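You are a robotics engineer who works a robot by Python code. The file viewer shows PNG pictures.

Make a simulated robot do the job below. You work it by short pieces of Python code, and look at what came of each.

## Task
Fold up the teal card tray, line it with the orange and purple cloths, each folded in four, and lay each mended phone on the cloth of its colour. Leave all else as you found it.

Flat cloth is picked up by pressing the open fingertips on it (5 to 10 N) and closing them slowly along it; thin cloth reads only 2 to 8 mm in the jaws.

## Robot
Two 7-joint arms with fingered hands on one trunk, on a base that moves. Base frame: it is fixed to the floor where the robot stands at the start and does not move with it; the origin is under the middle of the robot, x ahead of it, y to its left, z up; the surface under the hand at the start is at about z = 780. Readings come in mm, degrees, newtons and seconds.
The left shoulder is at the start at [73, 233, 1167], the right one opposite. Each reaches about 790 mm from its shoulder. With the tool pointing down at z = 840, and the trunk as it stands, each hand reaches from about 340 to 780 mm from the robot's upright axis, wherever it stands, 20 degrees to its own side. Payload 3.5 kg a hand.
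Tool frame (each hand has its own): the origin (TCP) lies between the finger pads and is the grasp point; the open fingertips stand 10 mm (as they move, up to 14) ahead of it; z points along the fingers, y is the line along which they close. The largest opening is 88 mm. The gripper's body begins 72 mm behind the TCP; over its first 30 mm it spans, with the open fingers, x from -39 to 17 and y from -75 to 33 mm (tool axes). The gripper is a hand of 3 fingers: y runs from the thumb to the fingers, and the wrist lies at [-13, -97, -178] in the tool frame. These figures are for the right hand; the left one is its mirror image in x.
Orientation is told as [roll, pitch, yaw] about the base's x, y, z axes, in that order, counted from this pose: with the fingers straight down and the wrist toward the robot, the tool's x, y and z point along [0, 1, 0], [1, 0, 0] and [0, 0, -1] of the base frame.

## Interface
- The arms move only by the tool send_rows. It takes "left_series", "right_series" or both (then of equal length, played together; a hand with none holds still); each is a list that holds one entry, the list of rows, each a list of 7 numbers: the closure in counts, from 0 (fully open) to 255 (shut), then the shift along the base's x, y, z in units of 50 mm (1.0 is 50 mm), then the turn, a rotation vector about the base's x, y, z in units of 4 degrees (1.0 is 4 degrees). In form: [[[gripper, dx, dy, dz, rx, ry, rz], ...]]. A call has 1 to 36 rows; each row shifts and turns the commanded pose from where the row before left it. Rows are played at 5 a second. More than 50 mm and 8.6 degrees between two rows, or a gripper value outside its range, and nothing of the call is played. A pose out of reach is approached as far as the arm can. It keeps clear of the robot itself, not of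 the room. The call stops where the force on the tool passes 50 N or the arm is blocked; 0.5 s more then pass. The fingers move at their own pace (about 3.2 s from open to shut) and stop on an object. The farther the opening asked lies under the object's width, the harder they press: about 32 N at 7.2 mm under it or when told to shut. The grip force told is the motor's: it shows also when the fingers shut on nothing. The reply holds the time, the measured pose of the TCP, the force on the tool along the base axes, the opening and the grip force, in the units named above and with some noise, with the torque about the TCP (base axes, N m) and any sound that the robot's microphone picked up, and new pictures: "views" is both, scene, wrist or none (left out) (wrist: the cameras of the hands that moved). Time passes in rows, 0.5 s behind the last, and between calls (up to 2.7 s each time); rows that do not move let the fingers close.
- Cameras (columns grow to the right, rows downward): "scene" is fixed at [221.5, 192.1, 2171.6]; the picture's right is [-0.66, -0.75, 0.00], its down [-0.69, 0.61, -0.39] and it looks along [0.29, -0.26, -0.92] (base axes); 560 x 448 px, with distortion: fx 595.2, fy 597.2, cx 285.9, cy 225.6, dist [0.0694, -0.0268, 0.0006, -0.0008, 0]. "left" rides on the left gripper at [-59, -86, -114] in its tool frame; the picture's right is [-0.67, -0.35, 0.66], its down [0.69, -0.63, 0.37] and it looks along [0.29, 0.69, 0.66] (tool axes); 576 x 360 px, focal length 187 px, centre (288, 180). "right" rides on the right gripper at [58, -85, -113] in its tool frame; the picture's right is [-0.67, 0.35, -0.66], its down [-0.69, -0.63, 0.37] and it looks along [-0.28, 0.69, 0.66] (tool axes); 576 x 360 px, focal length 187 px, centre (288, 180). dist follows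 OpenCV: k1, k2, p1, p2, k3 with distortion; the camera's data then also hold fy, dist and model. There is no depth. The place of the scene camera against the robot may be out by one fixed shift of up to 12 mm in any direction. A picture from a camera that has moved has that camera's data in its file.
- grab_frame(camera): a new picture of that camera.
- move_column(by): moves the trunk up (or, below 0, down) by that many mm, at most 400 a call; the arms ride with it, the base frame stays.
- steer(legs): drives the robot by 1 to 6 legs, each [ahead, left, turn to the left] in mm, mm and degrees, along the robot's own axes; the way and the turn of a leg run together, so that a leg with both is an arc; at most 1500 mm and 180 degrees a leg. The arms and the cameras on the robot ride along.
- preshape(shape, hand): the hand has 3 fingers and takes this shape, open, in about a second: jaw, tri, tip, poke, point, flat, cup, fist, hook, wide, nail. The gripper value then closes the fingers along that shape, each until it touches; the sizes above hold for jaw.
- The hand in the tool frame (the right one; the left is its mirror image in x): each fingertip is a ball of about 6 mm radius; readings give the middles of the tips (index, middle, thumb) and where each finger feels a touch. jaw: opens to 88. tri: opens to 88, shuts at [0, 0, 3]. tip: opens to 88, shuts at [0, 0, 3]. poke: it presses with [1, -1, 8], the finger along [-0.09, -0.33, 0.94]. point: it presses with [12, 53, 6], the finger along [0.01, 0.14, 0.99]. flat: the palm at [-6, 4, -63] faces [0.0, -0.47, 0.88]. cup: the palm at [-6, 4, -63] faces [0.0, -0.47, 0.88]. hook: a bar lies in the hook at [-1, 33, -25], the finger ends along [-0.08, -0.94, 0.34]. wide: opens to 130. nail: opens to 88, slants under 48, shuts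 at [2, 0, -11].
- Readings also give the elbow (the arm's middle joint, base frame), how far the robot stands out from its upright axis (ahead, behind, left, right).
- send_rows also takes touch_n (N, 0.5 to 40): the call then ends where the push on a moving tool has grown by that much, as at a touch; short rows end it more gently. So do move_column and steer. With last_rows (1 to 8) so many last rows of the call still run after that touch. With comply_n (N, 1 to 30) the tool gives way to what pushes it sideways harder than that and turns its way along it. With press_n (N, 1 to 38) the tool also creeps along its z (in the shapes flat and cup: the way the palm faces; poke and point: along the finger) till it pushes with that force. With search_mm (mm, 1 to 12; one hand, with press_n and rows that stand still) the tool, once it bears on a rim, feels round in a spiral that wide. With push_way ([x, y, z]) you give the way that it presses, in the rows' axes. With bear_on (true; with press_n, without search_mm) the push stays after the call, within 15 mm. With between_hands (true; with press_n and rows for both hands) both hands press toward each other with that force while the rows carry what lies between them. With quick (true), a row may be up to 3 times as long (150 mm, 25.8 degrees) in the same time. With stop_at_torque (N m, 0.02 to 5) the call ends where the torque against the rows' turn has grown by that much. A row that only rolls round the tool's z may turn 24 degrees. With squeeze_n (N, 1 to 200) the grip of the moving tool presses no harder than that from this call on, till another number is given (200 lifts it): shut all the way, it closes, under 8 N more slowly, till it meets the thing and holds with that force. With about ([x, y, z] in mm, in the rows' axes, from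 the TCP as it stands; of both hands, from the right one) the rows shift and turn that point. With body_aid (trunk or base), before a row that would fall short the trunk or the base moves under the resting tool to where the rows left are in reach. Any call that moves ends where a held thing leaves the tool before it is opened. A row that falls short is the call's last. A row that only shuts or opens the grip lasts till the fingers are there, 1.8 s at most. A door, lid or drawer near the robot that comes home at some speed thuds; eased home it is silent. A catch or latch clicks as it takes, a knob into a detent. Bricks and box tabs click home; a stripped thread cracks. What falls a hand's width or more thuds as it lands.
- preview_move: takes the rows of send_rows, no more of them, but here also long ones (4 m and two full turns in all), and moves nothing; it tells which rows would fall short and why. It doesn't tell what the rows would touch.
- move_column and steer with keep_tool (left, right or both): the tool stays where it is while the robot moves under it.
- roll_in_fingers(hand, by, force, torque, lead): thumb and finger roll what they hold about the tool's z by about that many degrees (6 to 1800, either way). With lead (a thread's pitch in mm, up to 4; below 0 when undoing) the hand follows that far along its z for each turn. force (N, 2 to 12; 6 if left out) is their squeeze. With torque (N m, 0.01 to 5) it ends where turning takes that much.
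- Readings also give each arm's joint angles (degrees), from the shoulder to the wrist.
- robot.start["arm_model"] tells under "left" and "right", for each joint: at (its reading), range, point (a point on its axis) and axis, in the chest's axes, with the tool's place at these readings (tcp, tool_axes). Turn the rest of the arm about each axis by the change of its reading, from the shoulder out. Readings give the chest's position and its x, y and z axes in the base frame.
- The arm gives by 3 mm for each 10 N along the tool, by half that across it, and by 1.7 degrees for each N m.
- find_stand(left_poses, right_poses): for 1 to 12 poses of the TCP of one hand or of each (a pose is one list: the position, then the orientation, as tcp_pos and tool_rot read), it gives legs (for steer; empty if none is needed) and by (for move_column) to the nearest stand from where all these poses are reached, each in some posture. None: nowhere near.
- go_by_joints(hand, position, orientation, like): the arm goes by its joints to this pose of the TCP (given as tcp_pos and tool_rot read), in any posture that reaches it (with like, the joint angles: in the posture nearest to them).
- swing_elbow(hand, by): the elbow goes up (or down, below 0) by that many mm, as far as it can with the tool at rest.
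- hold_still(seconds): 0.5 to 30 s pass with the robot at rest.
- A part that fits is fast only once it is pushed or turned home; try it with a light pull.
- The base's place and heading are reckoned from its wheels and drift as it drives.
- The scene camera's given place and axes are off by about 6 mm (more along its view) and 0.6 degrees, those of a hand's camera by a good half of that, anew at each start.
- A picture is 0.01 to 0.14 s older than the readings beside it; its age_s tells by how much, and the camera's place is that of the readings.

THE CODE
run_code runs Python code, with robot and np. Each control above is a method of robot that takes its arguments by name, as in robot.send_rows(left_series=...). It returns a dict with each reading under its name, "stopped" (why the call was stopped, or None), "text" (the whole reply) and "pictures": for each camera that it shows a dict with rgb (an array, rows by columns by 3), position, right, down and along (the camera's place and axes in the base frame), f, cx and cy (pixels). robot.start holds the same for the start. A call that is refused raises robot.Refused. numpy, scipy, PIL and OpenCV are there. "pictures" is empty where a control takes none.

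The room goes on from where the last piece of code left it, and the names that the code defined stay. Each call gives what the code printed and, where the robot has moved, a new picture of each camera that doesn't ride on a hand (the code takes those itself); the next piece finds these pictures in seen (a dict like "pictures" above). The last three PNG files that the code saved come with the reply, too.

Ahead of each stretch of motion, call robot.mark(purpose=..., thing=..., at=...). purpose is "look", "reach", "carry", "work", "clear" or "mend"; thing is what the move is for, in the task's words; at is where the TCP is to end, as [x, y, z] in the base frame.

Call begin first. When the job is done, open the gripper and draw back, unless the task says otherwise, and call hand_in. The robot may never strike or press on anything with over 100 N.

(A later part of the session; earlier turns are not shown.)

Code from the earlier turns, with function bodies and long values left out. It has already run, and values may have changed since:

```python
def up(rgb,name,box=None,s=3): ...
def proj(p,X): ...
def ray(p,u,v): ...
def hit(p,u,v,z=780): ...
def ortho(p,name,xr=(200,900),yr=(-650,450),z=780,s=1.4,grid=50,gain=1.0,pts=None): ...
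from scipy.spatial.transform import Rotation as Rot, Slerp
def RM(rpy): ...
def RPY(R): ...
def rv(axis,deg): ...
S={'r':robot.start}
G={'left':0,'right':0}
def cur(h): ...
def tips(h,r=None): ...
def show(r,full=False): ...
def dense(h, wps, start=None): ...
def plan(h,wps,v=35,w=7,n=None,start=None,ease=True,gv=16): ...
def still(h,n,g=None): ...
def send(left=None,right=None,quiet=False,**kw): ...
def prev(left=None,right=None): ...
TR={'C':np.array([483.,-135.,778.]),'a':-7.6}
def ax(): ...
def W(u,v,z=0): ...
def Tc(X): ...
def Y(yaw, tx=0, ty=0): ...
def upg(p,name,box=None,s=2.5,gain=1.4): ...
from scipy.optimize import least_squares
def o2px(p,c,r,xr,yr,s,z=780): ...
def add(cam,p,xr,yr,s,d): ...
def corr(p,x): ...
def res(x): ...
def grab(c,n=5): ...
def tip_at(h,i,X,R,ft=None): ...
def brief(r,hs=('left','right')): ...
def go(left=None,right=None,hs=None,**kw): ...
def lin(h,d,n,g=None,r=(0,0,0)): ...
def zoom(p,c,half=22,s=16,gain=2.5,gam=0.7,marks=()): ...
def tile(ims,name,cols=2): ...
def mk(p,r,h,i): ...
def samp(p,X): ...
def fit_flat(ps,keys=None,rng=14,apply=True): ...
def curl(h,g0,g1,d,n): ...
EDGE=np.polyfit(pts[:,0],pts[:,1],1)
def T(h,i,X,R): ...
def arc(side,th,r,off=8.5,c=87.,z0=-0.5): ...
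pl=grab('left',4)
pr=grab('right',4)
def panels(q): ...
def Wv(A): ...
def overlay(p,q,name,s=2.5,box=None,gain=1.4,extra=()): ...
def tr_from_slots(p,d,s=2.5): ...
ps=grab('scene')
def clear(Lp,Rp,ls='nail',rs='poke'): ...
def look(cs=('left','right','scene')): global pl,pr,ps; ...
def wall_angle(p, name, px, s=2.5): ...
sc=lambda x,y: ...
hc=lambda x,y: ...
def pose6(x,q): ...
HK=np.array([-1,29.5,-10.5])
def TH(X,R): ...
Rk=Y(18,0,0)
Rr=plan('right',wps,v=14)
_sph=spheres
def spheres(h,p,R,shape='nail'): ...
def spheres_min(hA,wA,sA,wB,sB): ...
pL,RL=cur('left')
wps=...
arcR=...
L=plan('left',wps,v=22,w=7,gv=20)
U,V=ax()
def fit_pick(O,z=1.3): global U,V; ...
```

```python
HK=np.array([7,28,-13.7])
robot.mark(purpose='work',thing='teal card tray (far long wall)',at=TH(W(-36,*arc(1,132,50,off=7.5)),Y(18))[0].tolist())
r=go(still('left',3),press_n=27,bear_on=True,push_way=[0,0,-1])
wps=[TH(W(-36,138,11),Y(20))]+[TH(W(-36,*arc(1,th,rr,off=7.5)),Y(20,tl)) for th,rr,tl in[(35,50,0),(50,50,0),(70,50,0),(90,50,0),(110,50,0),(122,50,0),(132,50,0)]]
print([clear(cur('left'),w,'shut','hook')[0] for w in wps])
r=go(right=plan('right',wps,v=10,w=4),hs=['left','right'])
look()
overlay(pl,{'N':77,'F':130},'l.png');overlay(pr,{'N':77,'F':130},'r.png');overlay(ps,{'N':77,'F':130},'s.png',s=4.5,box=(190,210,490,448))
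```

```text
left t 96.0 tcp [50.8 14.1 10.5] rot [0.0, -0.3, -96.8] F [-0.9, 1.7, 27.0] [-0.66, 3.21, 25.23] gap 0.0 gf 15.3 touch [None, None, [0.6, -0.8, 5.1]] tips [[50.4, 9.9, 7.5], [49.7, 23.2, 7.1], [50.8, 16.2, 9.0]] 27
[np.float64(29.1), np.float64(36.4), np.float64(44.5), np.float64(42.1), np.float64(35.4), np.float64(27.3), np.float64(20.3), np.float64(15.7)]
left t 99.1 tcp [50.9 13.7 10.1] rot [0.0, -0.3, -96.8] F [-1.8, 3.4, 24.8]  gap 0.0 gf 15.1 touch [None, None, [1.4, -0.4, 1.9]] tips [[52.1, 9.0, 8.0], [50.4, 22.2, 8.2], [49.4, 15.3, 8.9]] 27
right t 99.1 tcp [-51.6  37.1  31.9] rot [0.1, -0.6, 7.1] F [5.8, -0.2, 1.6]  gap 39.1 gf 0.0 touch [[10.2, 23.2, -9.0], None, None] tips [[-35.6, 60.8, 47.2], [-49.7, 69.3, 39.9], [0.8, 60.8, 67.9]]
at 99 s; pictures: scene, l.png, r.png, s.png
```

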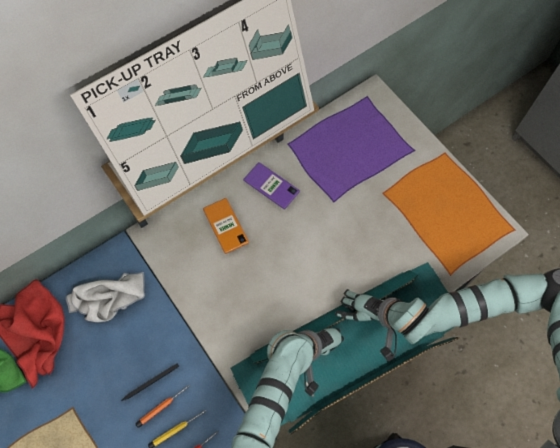

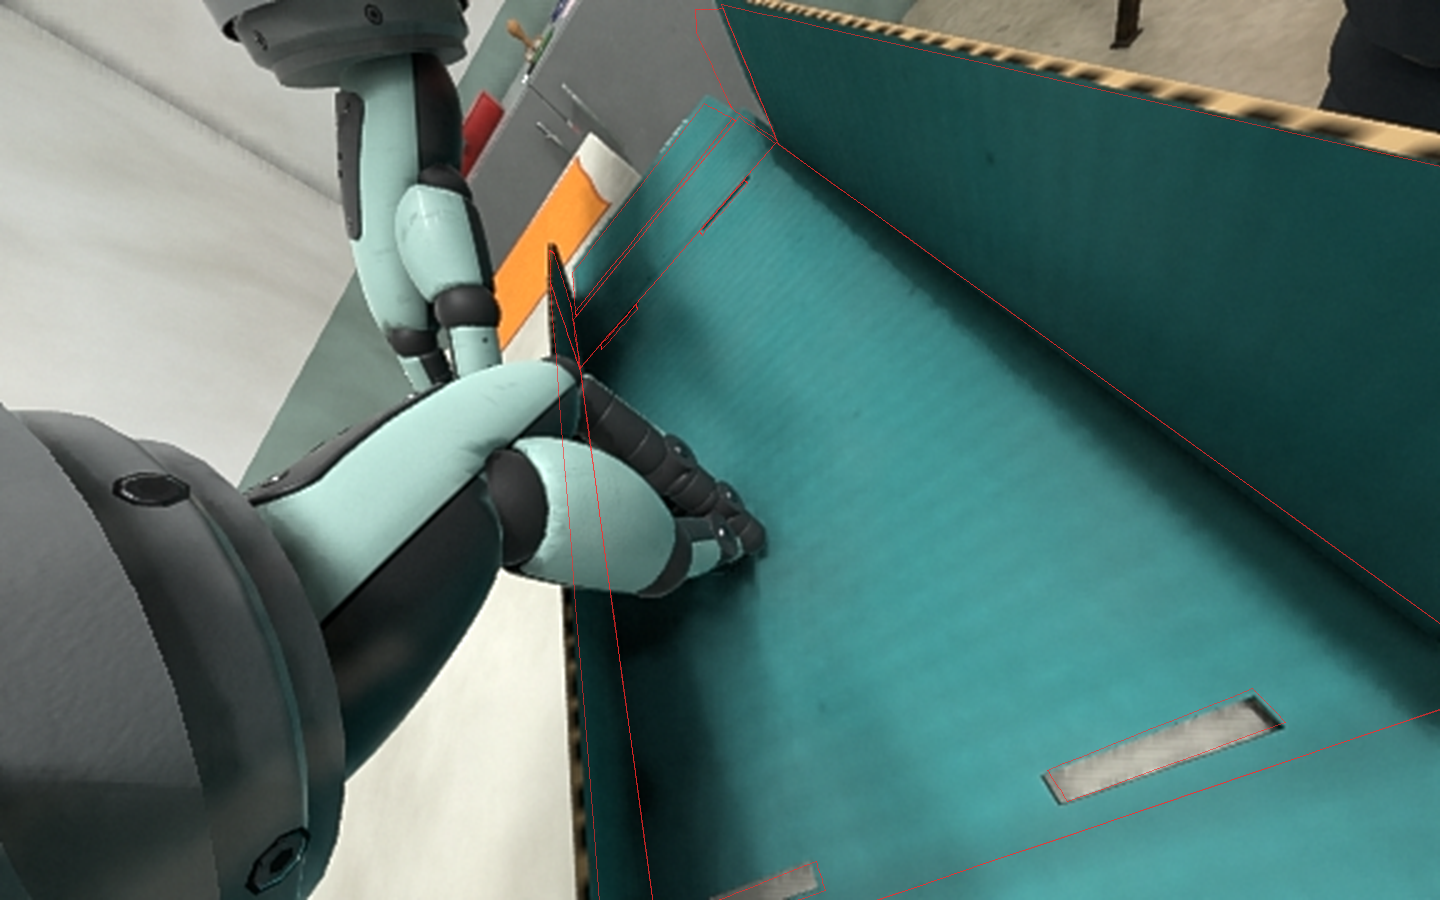

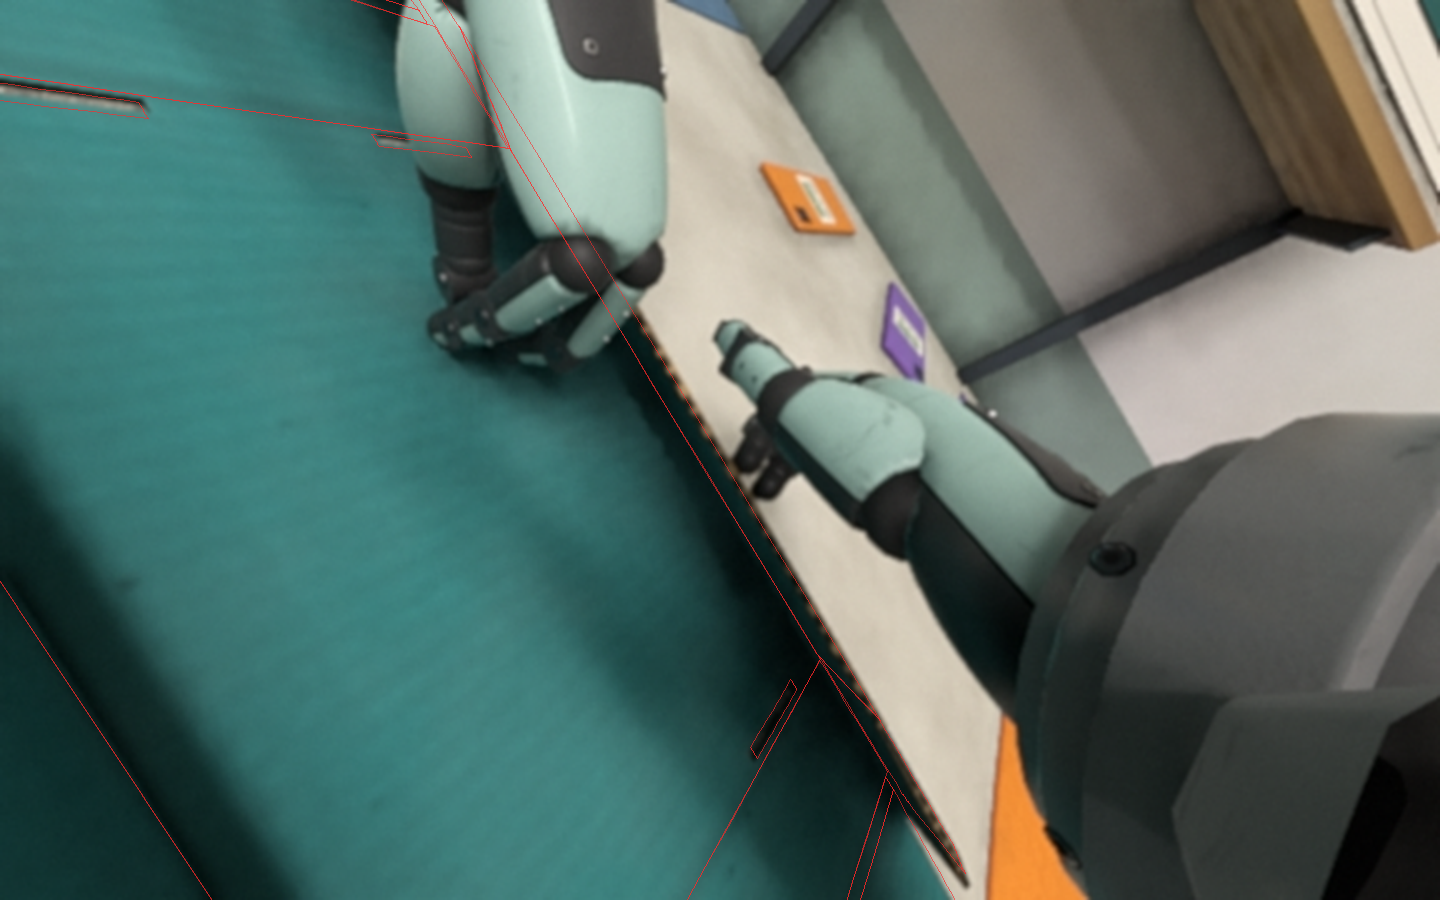

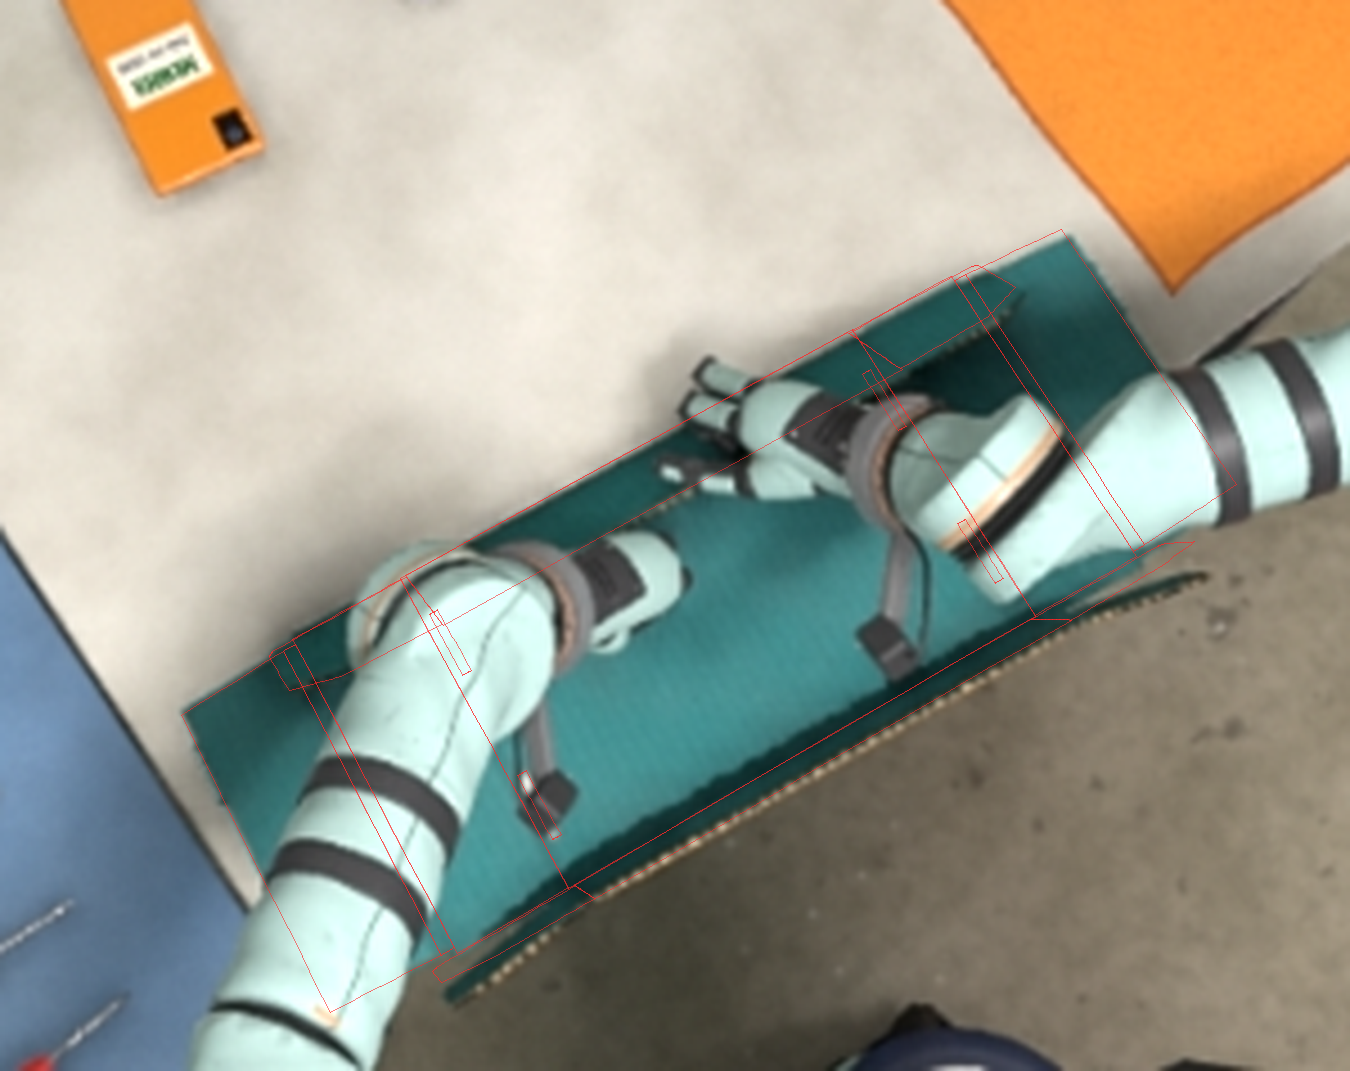

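```python
d=-V*0.68*16+np.array([0,0,-0.73*16])
robot.mark(purpose='work',thing='teal card tray (far long wall)',at=(cur('right')[0]+d).tolist())
r=go(right=lin('right',d,6),touch_n=12,hs=['left','right'])
look(['left','right'])
overlay(pl,{'N':77,'F':140},'l.png');overlay(pr,{'N':77,'F':140},'r.png')
```

```text
left t 100.9 tcp [51.3 13.3  9.8] rot [0.0, -0.3, -96.9] F [-2.8, 5.7, 29.8]  gap 0.0 gf 14.8 touch None tips [[52.1, 9.4, 8.4], [50.7, 21.8, 7.9], [49.7, 14.9, 8.6]] 27
right t 100.9 tcp [-51.7  27.6  25.3] rot [0.2, -1.3, 7.0] F [7.0, -2.0, 11.7]  gap 39.8 gf 0.0 touch [[9.8, 25.5, -8.2], [-4.9, 27.9, -2.0], None] tips [[-35.7, 52.4, 40.9], [-50.7, 60.0, 34.9], [0.5, 51.1, 61.9]]
at 101 s; pictures: scene, l.png, r.png
```

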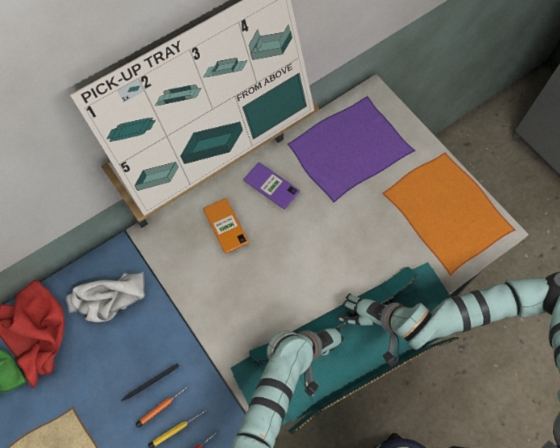

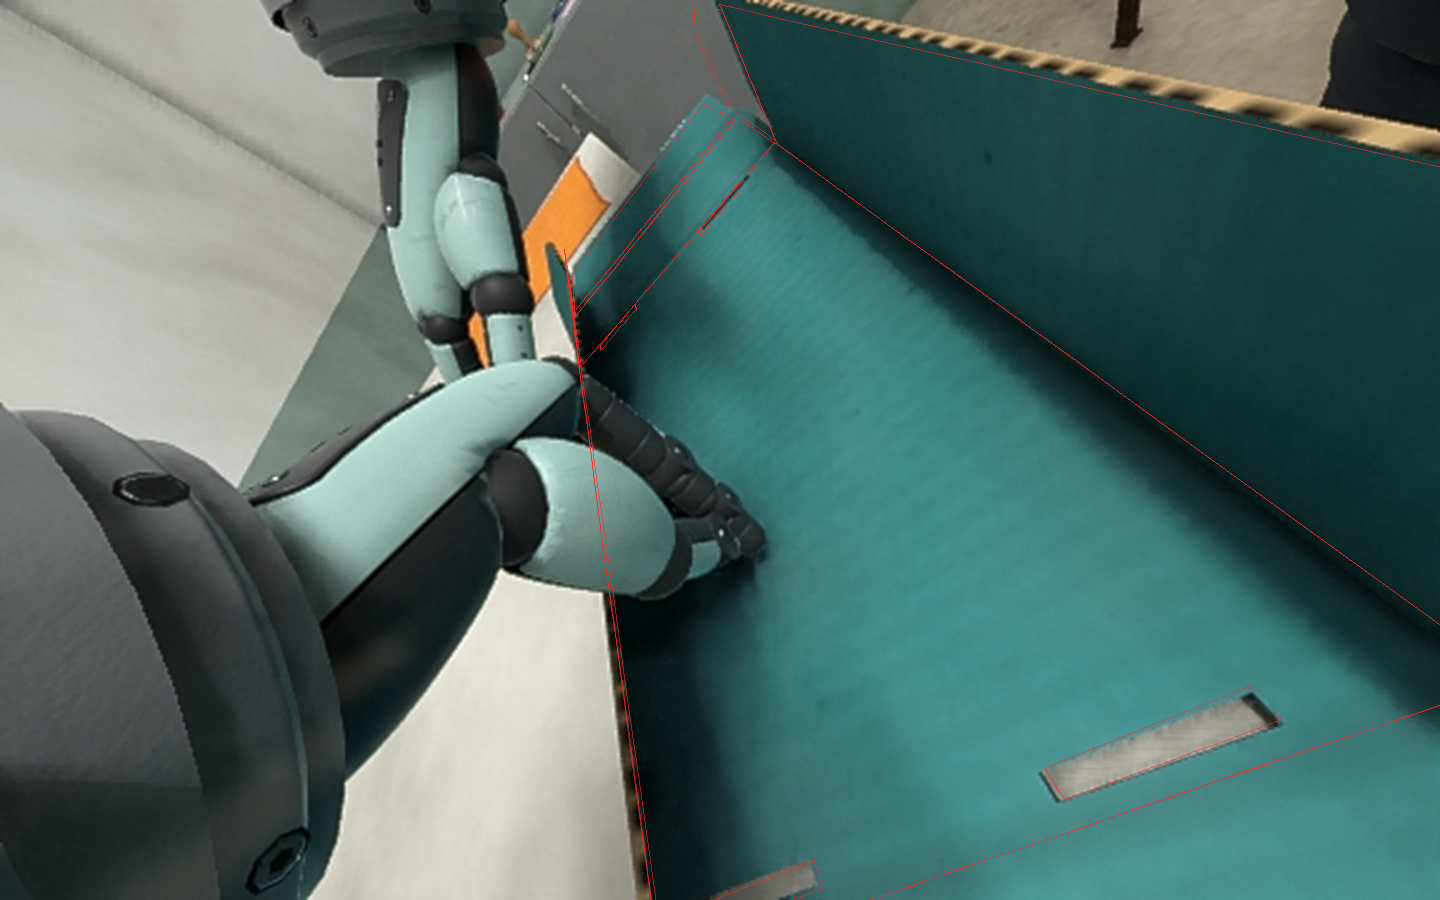

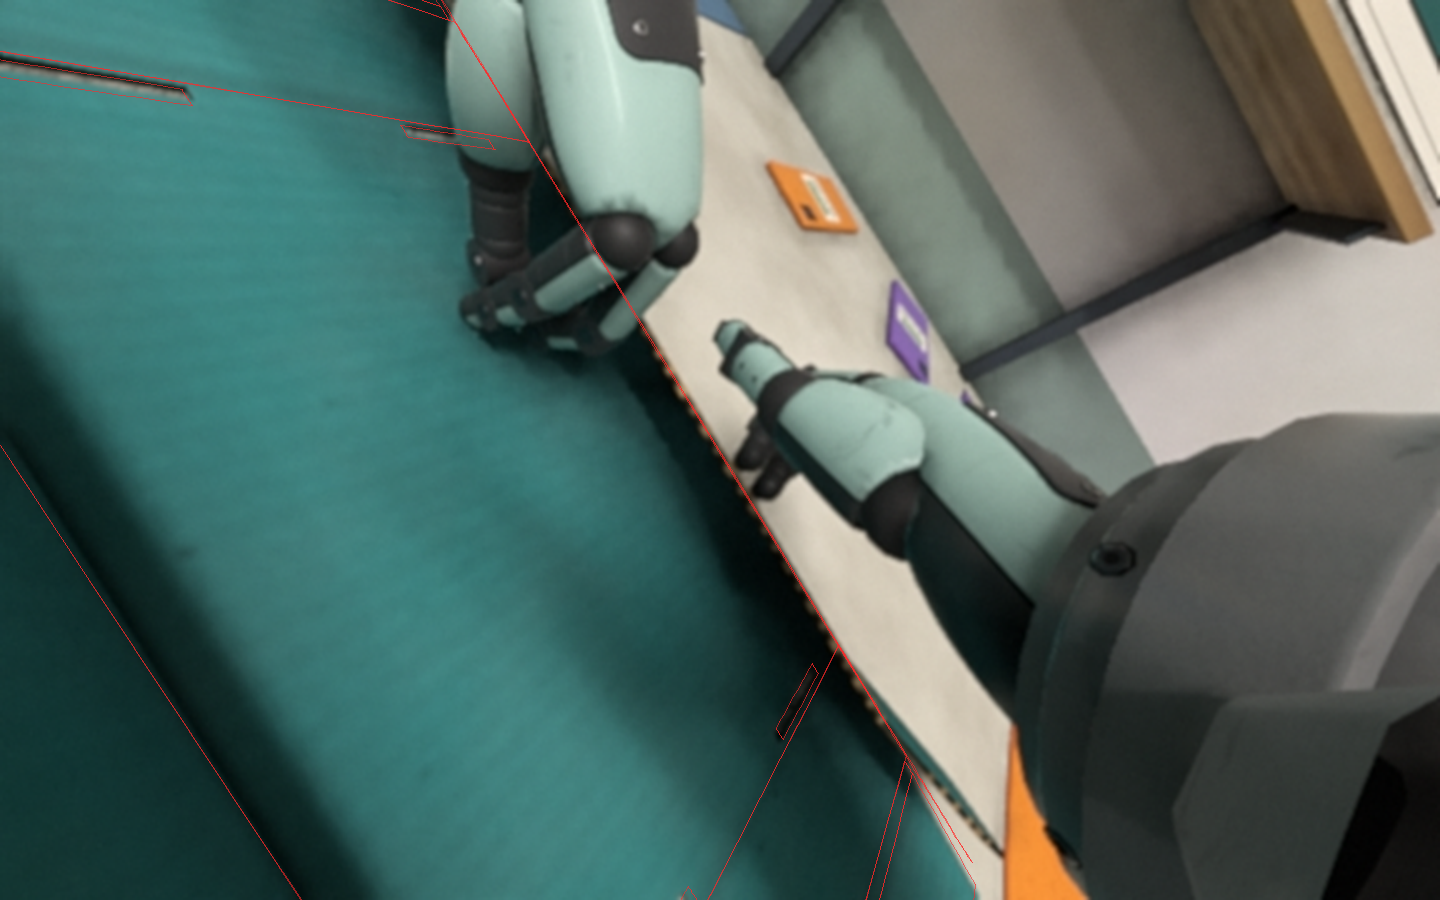

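```python
r=robot.hold_still(seconds=3.5); S['r']=r; brief(r,['right'])
CM={}
p,R=cur('right'); p=p-np.array(r['right_force'])*[0.15,0.15,0.3]
wps=[TH(W(-38,*arc(1,115,52,off=9)),Y(20)),TH(W(-45,*arc(1,85,52,off=10)),Y(20)),TH(W(-80,130,45),Y(15)),TH(W(-185,140,38),Y(10))]
robot.mark(purpose='reach',thing='teal card tray (far right ear)',at=wps[-1][0].tolist())
r=go(right=plan('right',wps,v=18,start=(p,R)),hs=['left','right'])
look()
Q={'N':77,'F':77}
overlay(pl,Q,'l.png');overlay(pr,Q,'r.png');overlay(ps,Q,'s.png',s=4.5,box=(190,210,490,448))
```

```text
right t 104.4 tcp [-51.3  28.1  26. ] rot [0.3, -1.4, 6.9] F [7.4, -2.1, 13.6] [7.15, -2.63, 13.49] gap 40.0 gf 0.0 touch [[10.2, 25.1, -7.9], None, None] tips [[-35.5, 52.2, 40.9], [-50.4, 60.4, 35.6], [0.7, 51.5, 62.7]] 
left t 107.7 tcp [51.4 14.2 10.1] rot [0.1, -0.3, -96.8] F [1.3, 6.4, 28.1]  gap 0.0 gf 14.9 touch [None, None, [1.5, -0.6, 4.7]] tips [[51.5, 8.3, 7.7], [52.9, 24.7, 8.1], [49.8, 15.8, 8.9]] 27
right t 107.7 tcp [-197.1  110.4   20.7] rot [-0.2, 1.3, -2.0] F [1.0, 0.4, 0.4]  gap 40.0 gf 0.0 touch None tips [[-185.0, 137.3, 34.2], [-201.1, 142.8, 28.9], [-148.8, 143.2, 55.1]]
at 108 s; pictures: scene, l.png, r.png, s.png
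```

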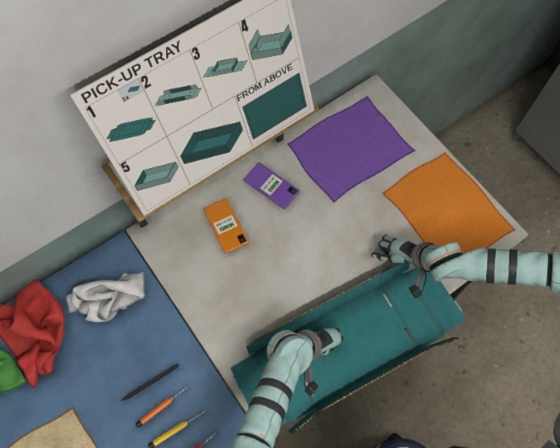

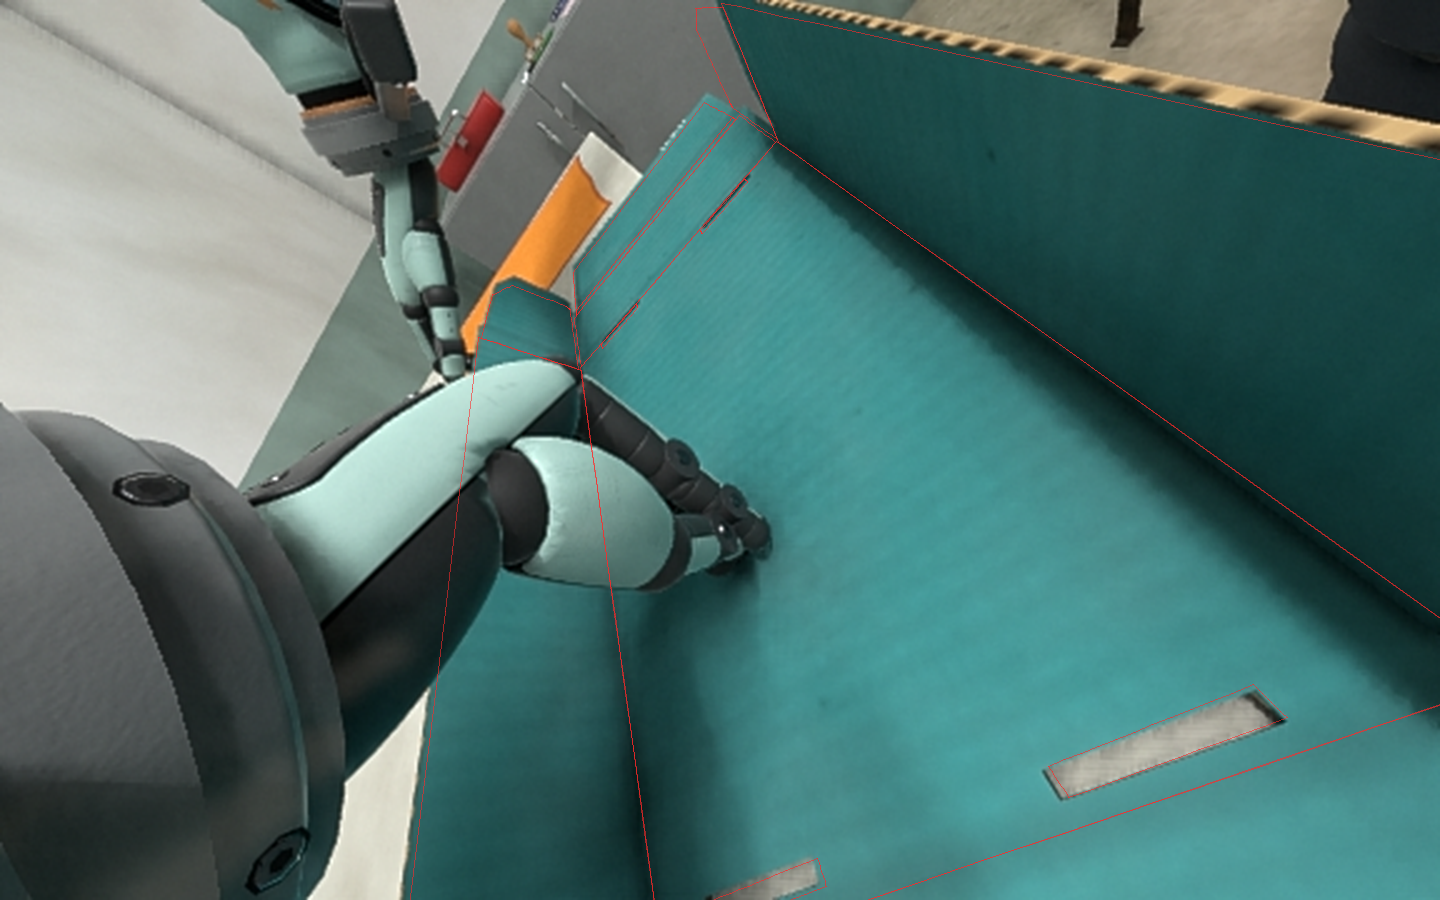

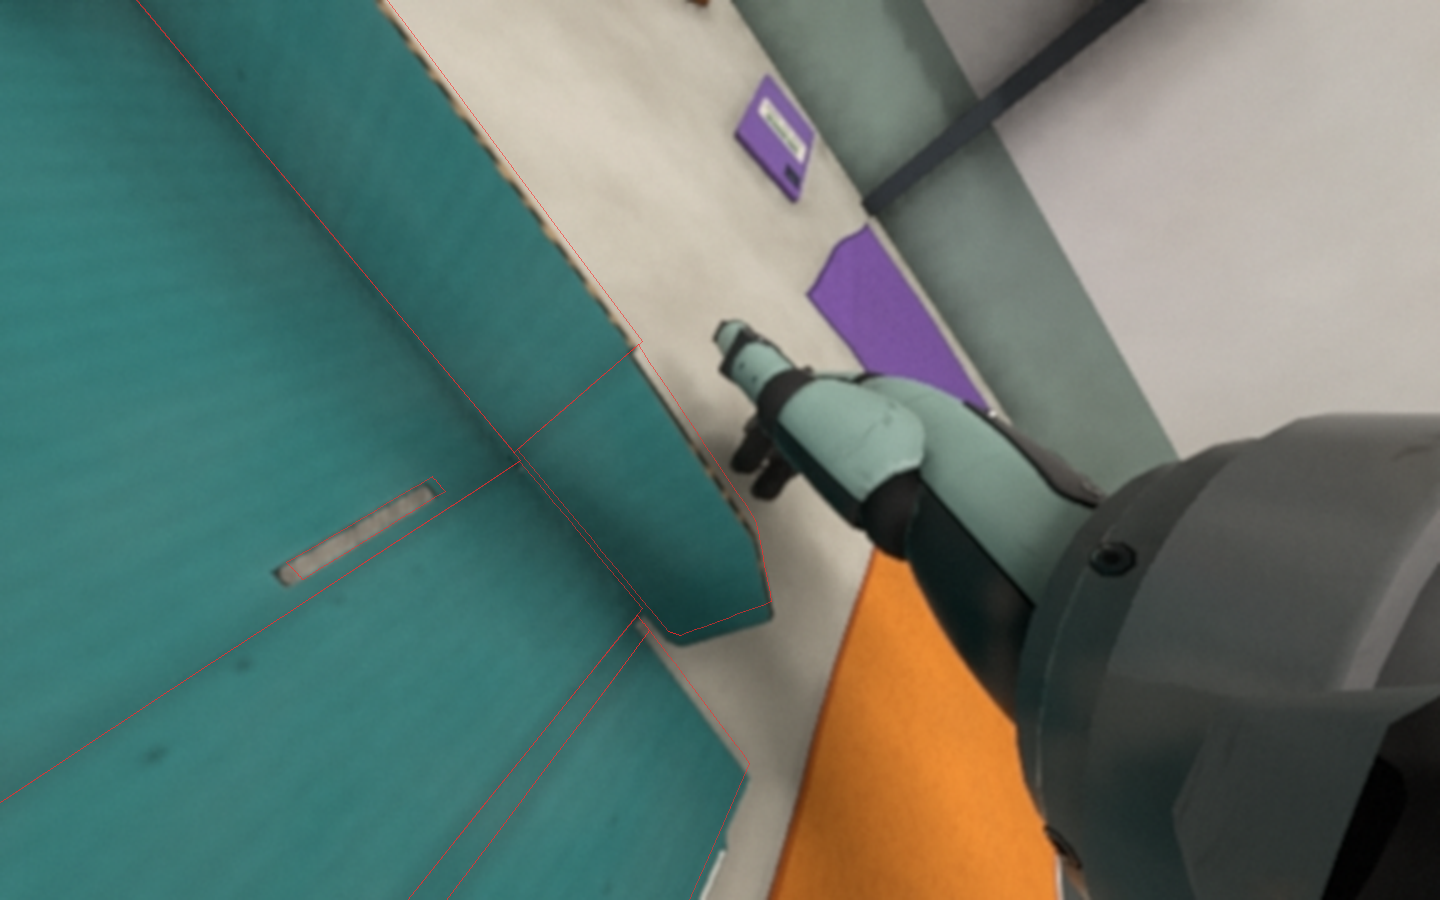

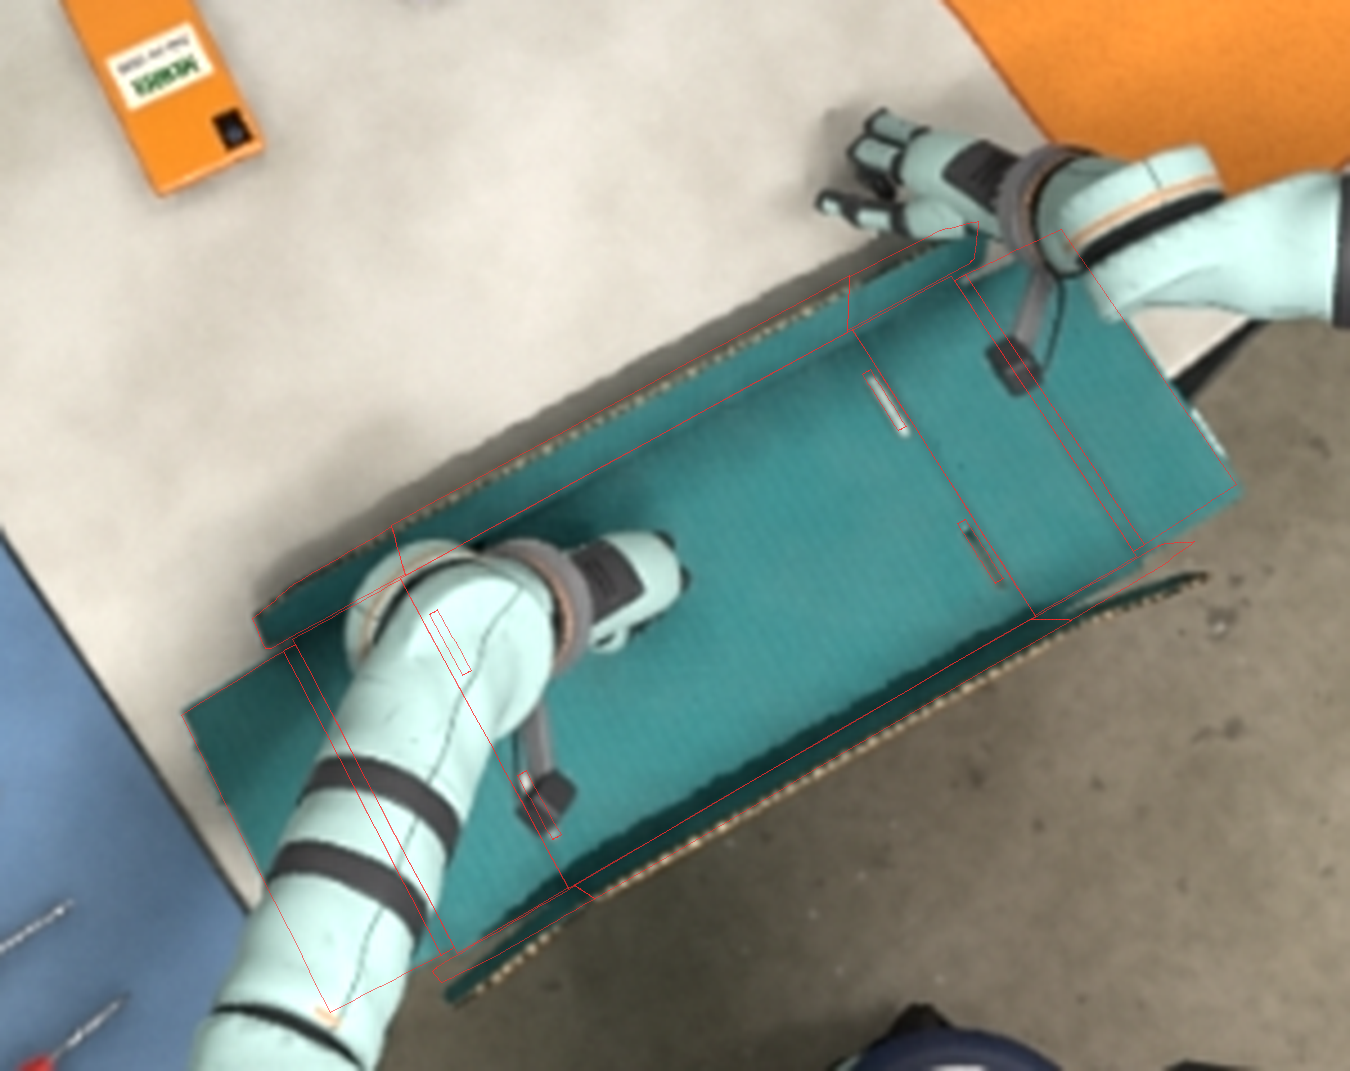

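```python
TR['C']=TR['C']-1.2*V-0.8*U
CMD={h:cur(h) for h in('left','right')}
def est_cmd(h,r):
    p,R=cur(h); F=np.array(r[h+'_force']); 
    if np.linalg.norm(F)<4: return p,R
    Ft=R.T@F; return p-R@(Ft*[0.15,0.15,0.3]),R
CMD['left']=est_cmd('left',S['r'])
_dense=dense
def dense(h,wps,start=None): return _dense(h,wps,start or CMD[h])
def go(left=None,right=None,hs=None,**kw):
    r=send(left,right,quiet=True,**kw)
    for h,rows in(('left',left),('right',right)):
        if not rows: continue
        if r['stopped'] or 'press_n' in kw or 'comply_n' in kw:
            CMD[h]=cur(h) if (r['stopped'] and 'now the measured' in r['text']) else est_cmd(h,r)
        else:
            p,R=CMD[h]
            for q in rows: p=p+np.array(q[1:4])*50; R=Rot.from_rotvec(np.radians(np.array(q[4:7])*4)).as_matrix()@R
            CMD[h]=(p,R)
            if np.linalg.norm(r[h+'_force'])<3.5 and np.linalg.norm(p-cur(h)[0])>2.5: print('  cmd off by',Tc(p)-Tc(cur(h)[0])); CMD[h]=cur(h)
    brief(r,hs or [h for h,x in(('left',left),('right',right)) if x]); return r
def clo(gap): return float(np.clip(255*(1-gap/88),0,255))
def JF(h,X,R,gap=50):   # TCP pose that puts the middle of the finger pair at X
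    return (np.asarray(X)-R@np.array([-2 if h=='right' else 2,gap/2+6,4]),R,clo(gap))
def ear_pt(su,sv,e,r=50,z=42,vh=91):
    t=np.radians(e); off=1.5+7.5+8*abs(np.cos(t))
    return W(su*(135.3+r*np.cos(t)+off*np.sin(t)), sv*(vh-r*np.sin(t)+off*np.cos(t)), z)
Ry=Y(85)
tg=W(-232,140,52)
w1=[JF('right',W(-188,128,43),Ry)]+[JF('right',ear_pt(-1,1,e),Ry) for e in(15,35,55,75,95,115)]+[JF('right',ear_pt(-1,1,131,vh=97),Ry)]
prev(right=plan('right',[(tg,Ry)]+w1,v=30,gv=100))
robot.mark(purpose='reach',thing='teal card tray (far right ear)',at=w1[0][0].tolist())
r=go(right=plan('right',[(W(-205,125,42),Y(35)),(tg,Ry)],v=25,w=7.5))
S['r']=robot.preshape(shape='jaw',hand='right'); G['right']=0
r=go(right=plan('right',[w1[0]],n=7))
look(['right'])
overlay(pr,{'N':77,'F':79},'r.png')
```

```text
every row is in reach
right fingertips at the last pose, as now bent (base frame): [[346.0, -239.0, 840.0], [362.0, -241.0, 835.0], [318.0, -217.0, 861.0]]
right t 110.6 tcp [-232.7  140.2   52.7] rot [-0.1, 0.0, 72.6] F [0.4, 1.2, -1.3]  gap 40.0 gf 0.0 touch None tips [[-203.8, 135.7, 66.9], [-202.6, 152.6, 61.6], [-189.0, 102.2, 88.1]] 
right t 114.2 tcp [-219.1  124.3   46.1] rot [0.0, 0.0, 72.5] F [0.4, 1.6, 0.0]  gap 50.5 gf 0.0 touch None tips [[-187.8, 122.0, 41.5], [-188.4, 135.6, 43.1], [-249.8, 121.6, 43.4]]
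at 114 s; pictures: scene, r.png
```

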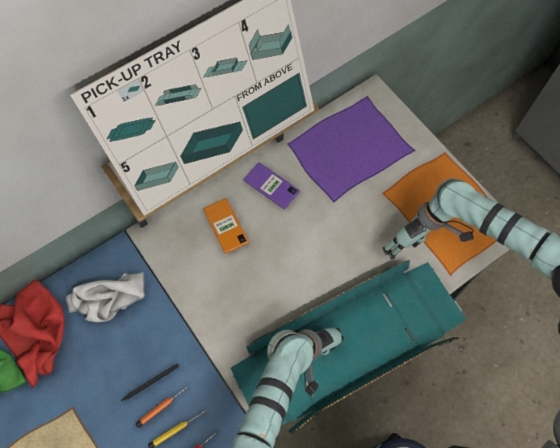

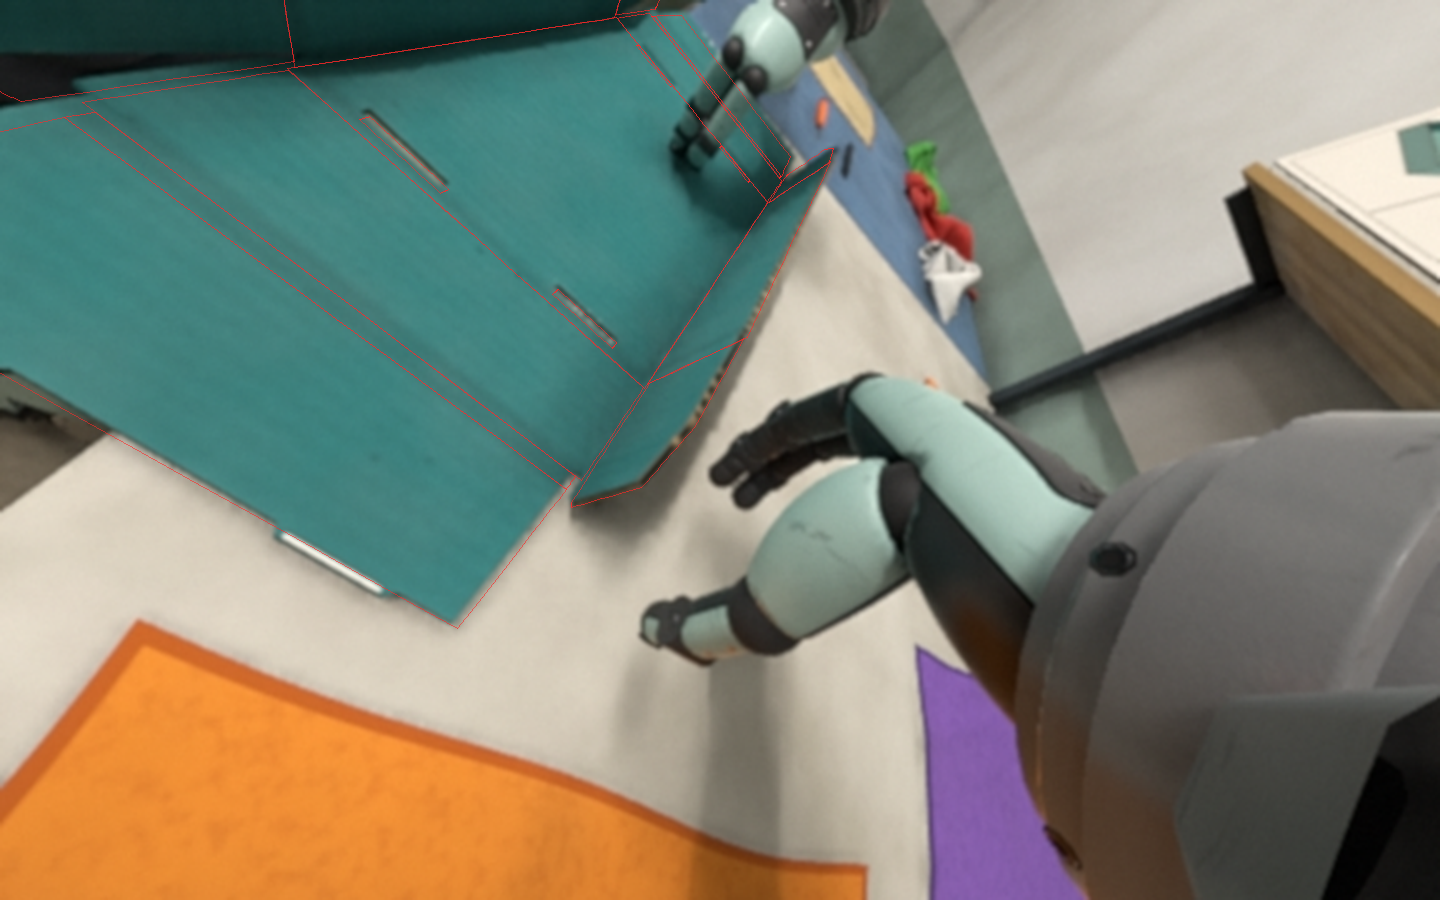

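```python
robot.mark(purpose='work',thing='teal card tray (far right ear)',at=w1[-1][0].tolist())
r=go(right=plan('right',w1[1:],v=13)+still('right',3),hs=['left','right'])
look()
Q={'N':77,'F':80,'eFR':130,'eNR':-10,'eNL':-10}
overlay(pl,Q,'l.png');overlay(pr,Q,'r.png')
```

```text
left t 118.2 tcp [50.4 15.1 10. ] rot [0.0, -0.4, -96.8] F [0.1, 0.5, 27.8] [-0.44, 1.88, 28.47] gap 0.0 gf 15.2 touch [[-2.6, 1.5, 4.0], None, None] tips [[51.1, 10.0, 8.4], [50.8, 23.6, 8.8], [50.1, 17.0, 8.6]] 27
right t 118.2 tcp [-144.1   46.4   45.3] rot [-0.1, -0.1, 72.3] F [1.0, -0.2, 1.4] [1.3, -0.21, 1.3] gap 50.5 gf 0.1 touch [None, [-13.4, 46.2, -6.2], None] tips [[-112.8, 44.2, 40.7], [-113.4, 57.8, 42.4], [-175.3, 43.7, 43.0]]
at 118 s; pictures: scene, l.png, r.png
```

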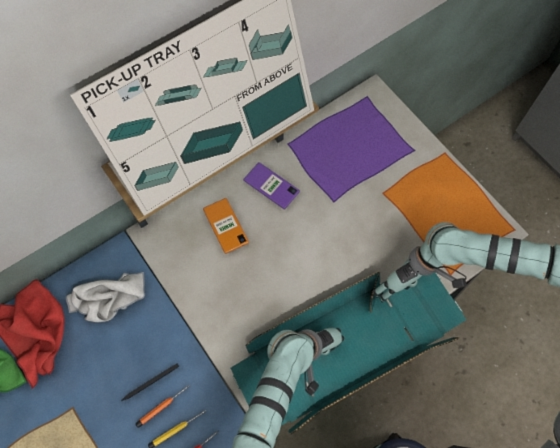

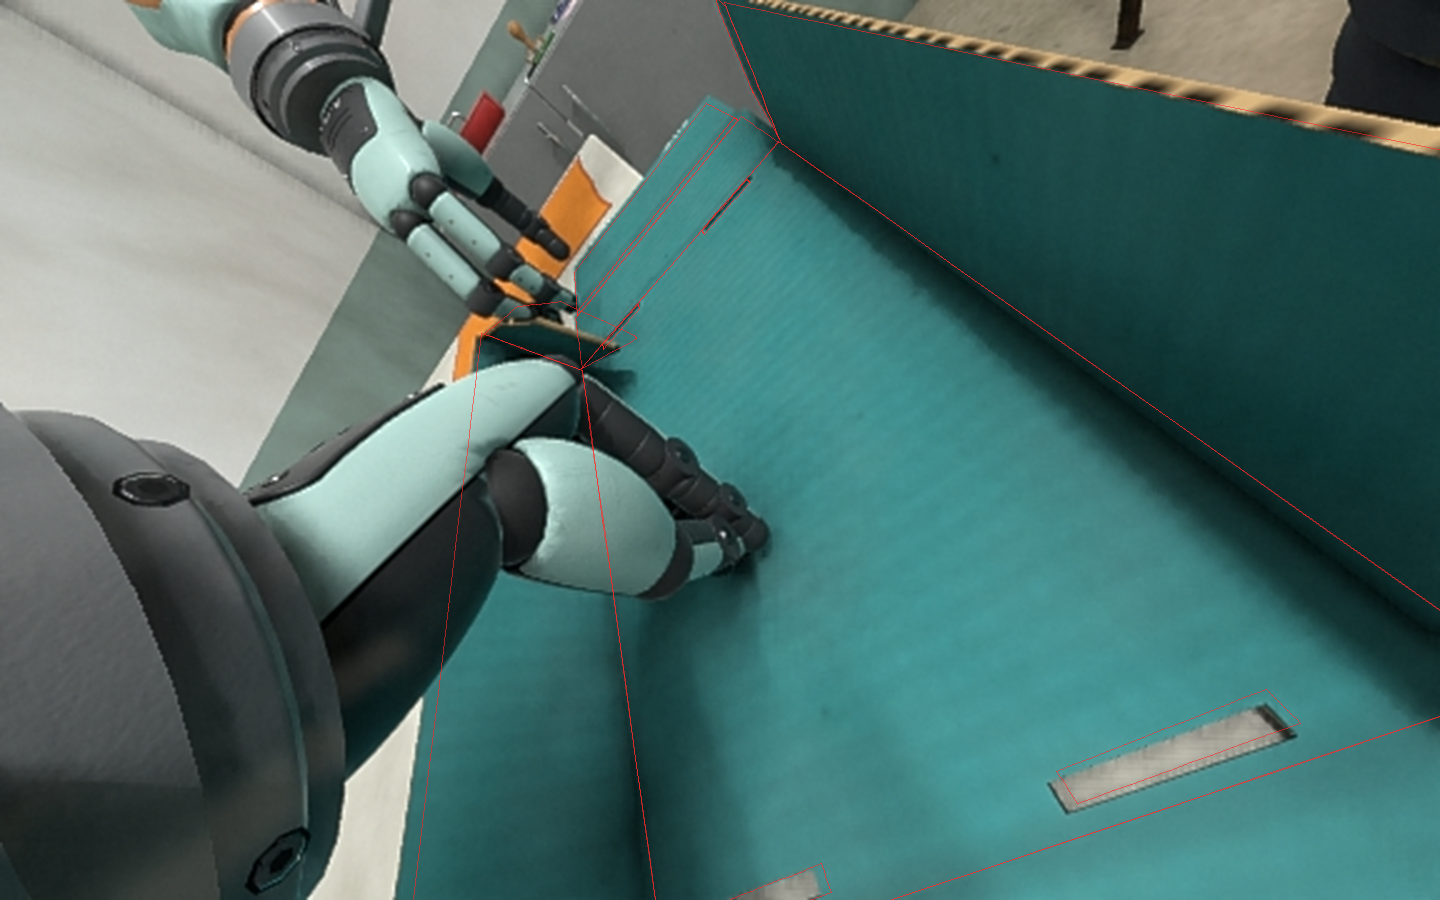

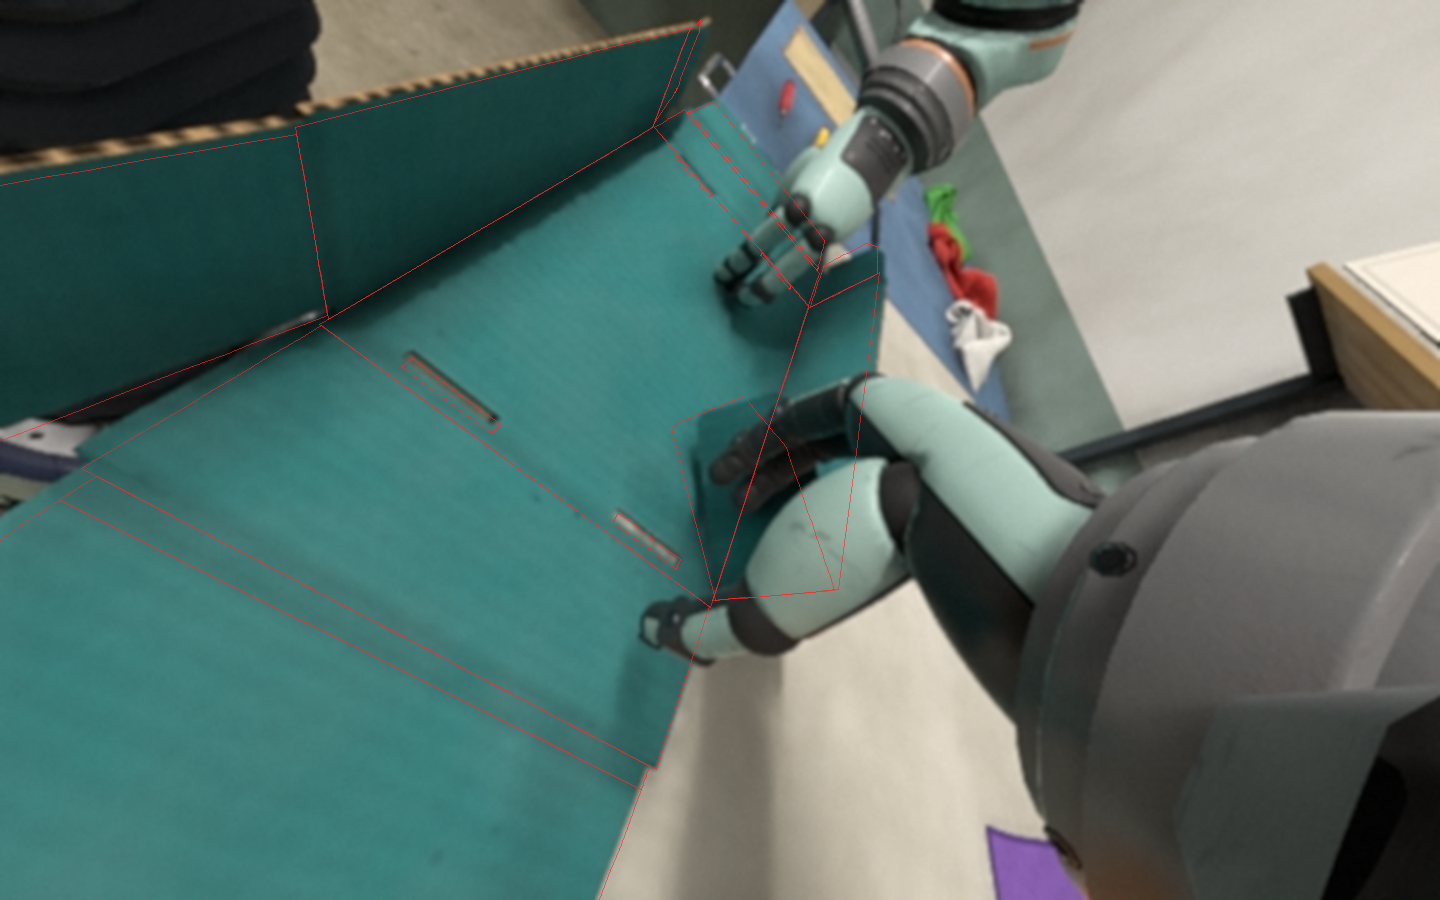

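```python
w2=[JF('right',ear_pt(-1,1,100,z=52,vh=95),Ry),JF('right',W(-180,30,72),Ry),JF('right',W(-188,-90,76),Ry),JF('right',W(-186,-132,62),Ry),JF('right',W(-185,-134,43),Ry)]
w3=[JF('right',ear_pt(-1,-1,e),Ry) for e in(10,35,55,75,95,115)]+[JF('right',ear_pt(-1,-1,131,vh=98),Ry)]
prev(right=plan('right',w2+w3,v=30))
robot.mark(purpose='reach',thing='teal card tray (near right ear)',at=w2[-1][0].tolist())
r=go(right=plan('right',w2,v=28))
look()
Q={'N':77,'F':78,'eFR':75,'eNR':-10,'eNL':-10}
overlay(pl,Q,'l.png');overlay(pr,Q,'r.png');overlay(ps,Q,'s.png',s=4.5,box=(190,210,490,448))
```

```text
every row is in reach
right fingertips at the last pose, as now bent (base frame): [[251.0, -215.0, 822.0], [264.0, -219.0, 823.0], [237.0, -276.0, 823.0]]
right t 121.2 tcp [-216.2 -137.7   45.6] rot [0.0, -0.1, 72.2] F [0.8, -0.5, -0.4]  gap 50.9 gf 0.1 touch None tips [[-184.9, -139.9, 41.1], [-185.5, -126.3, 42.7], [-247.4, -140.4, 43.3]]
at 121 s; pictures: scene, l.png, r.png, s.png
```

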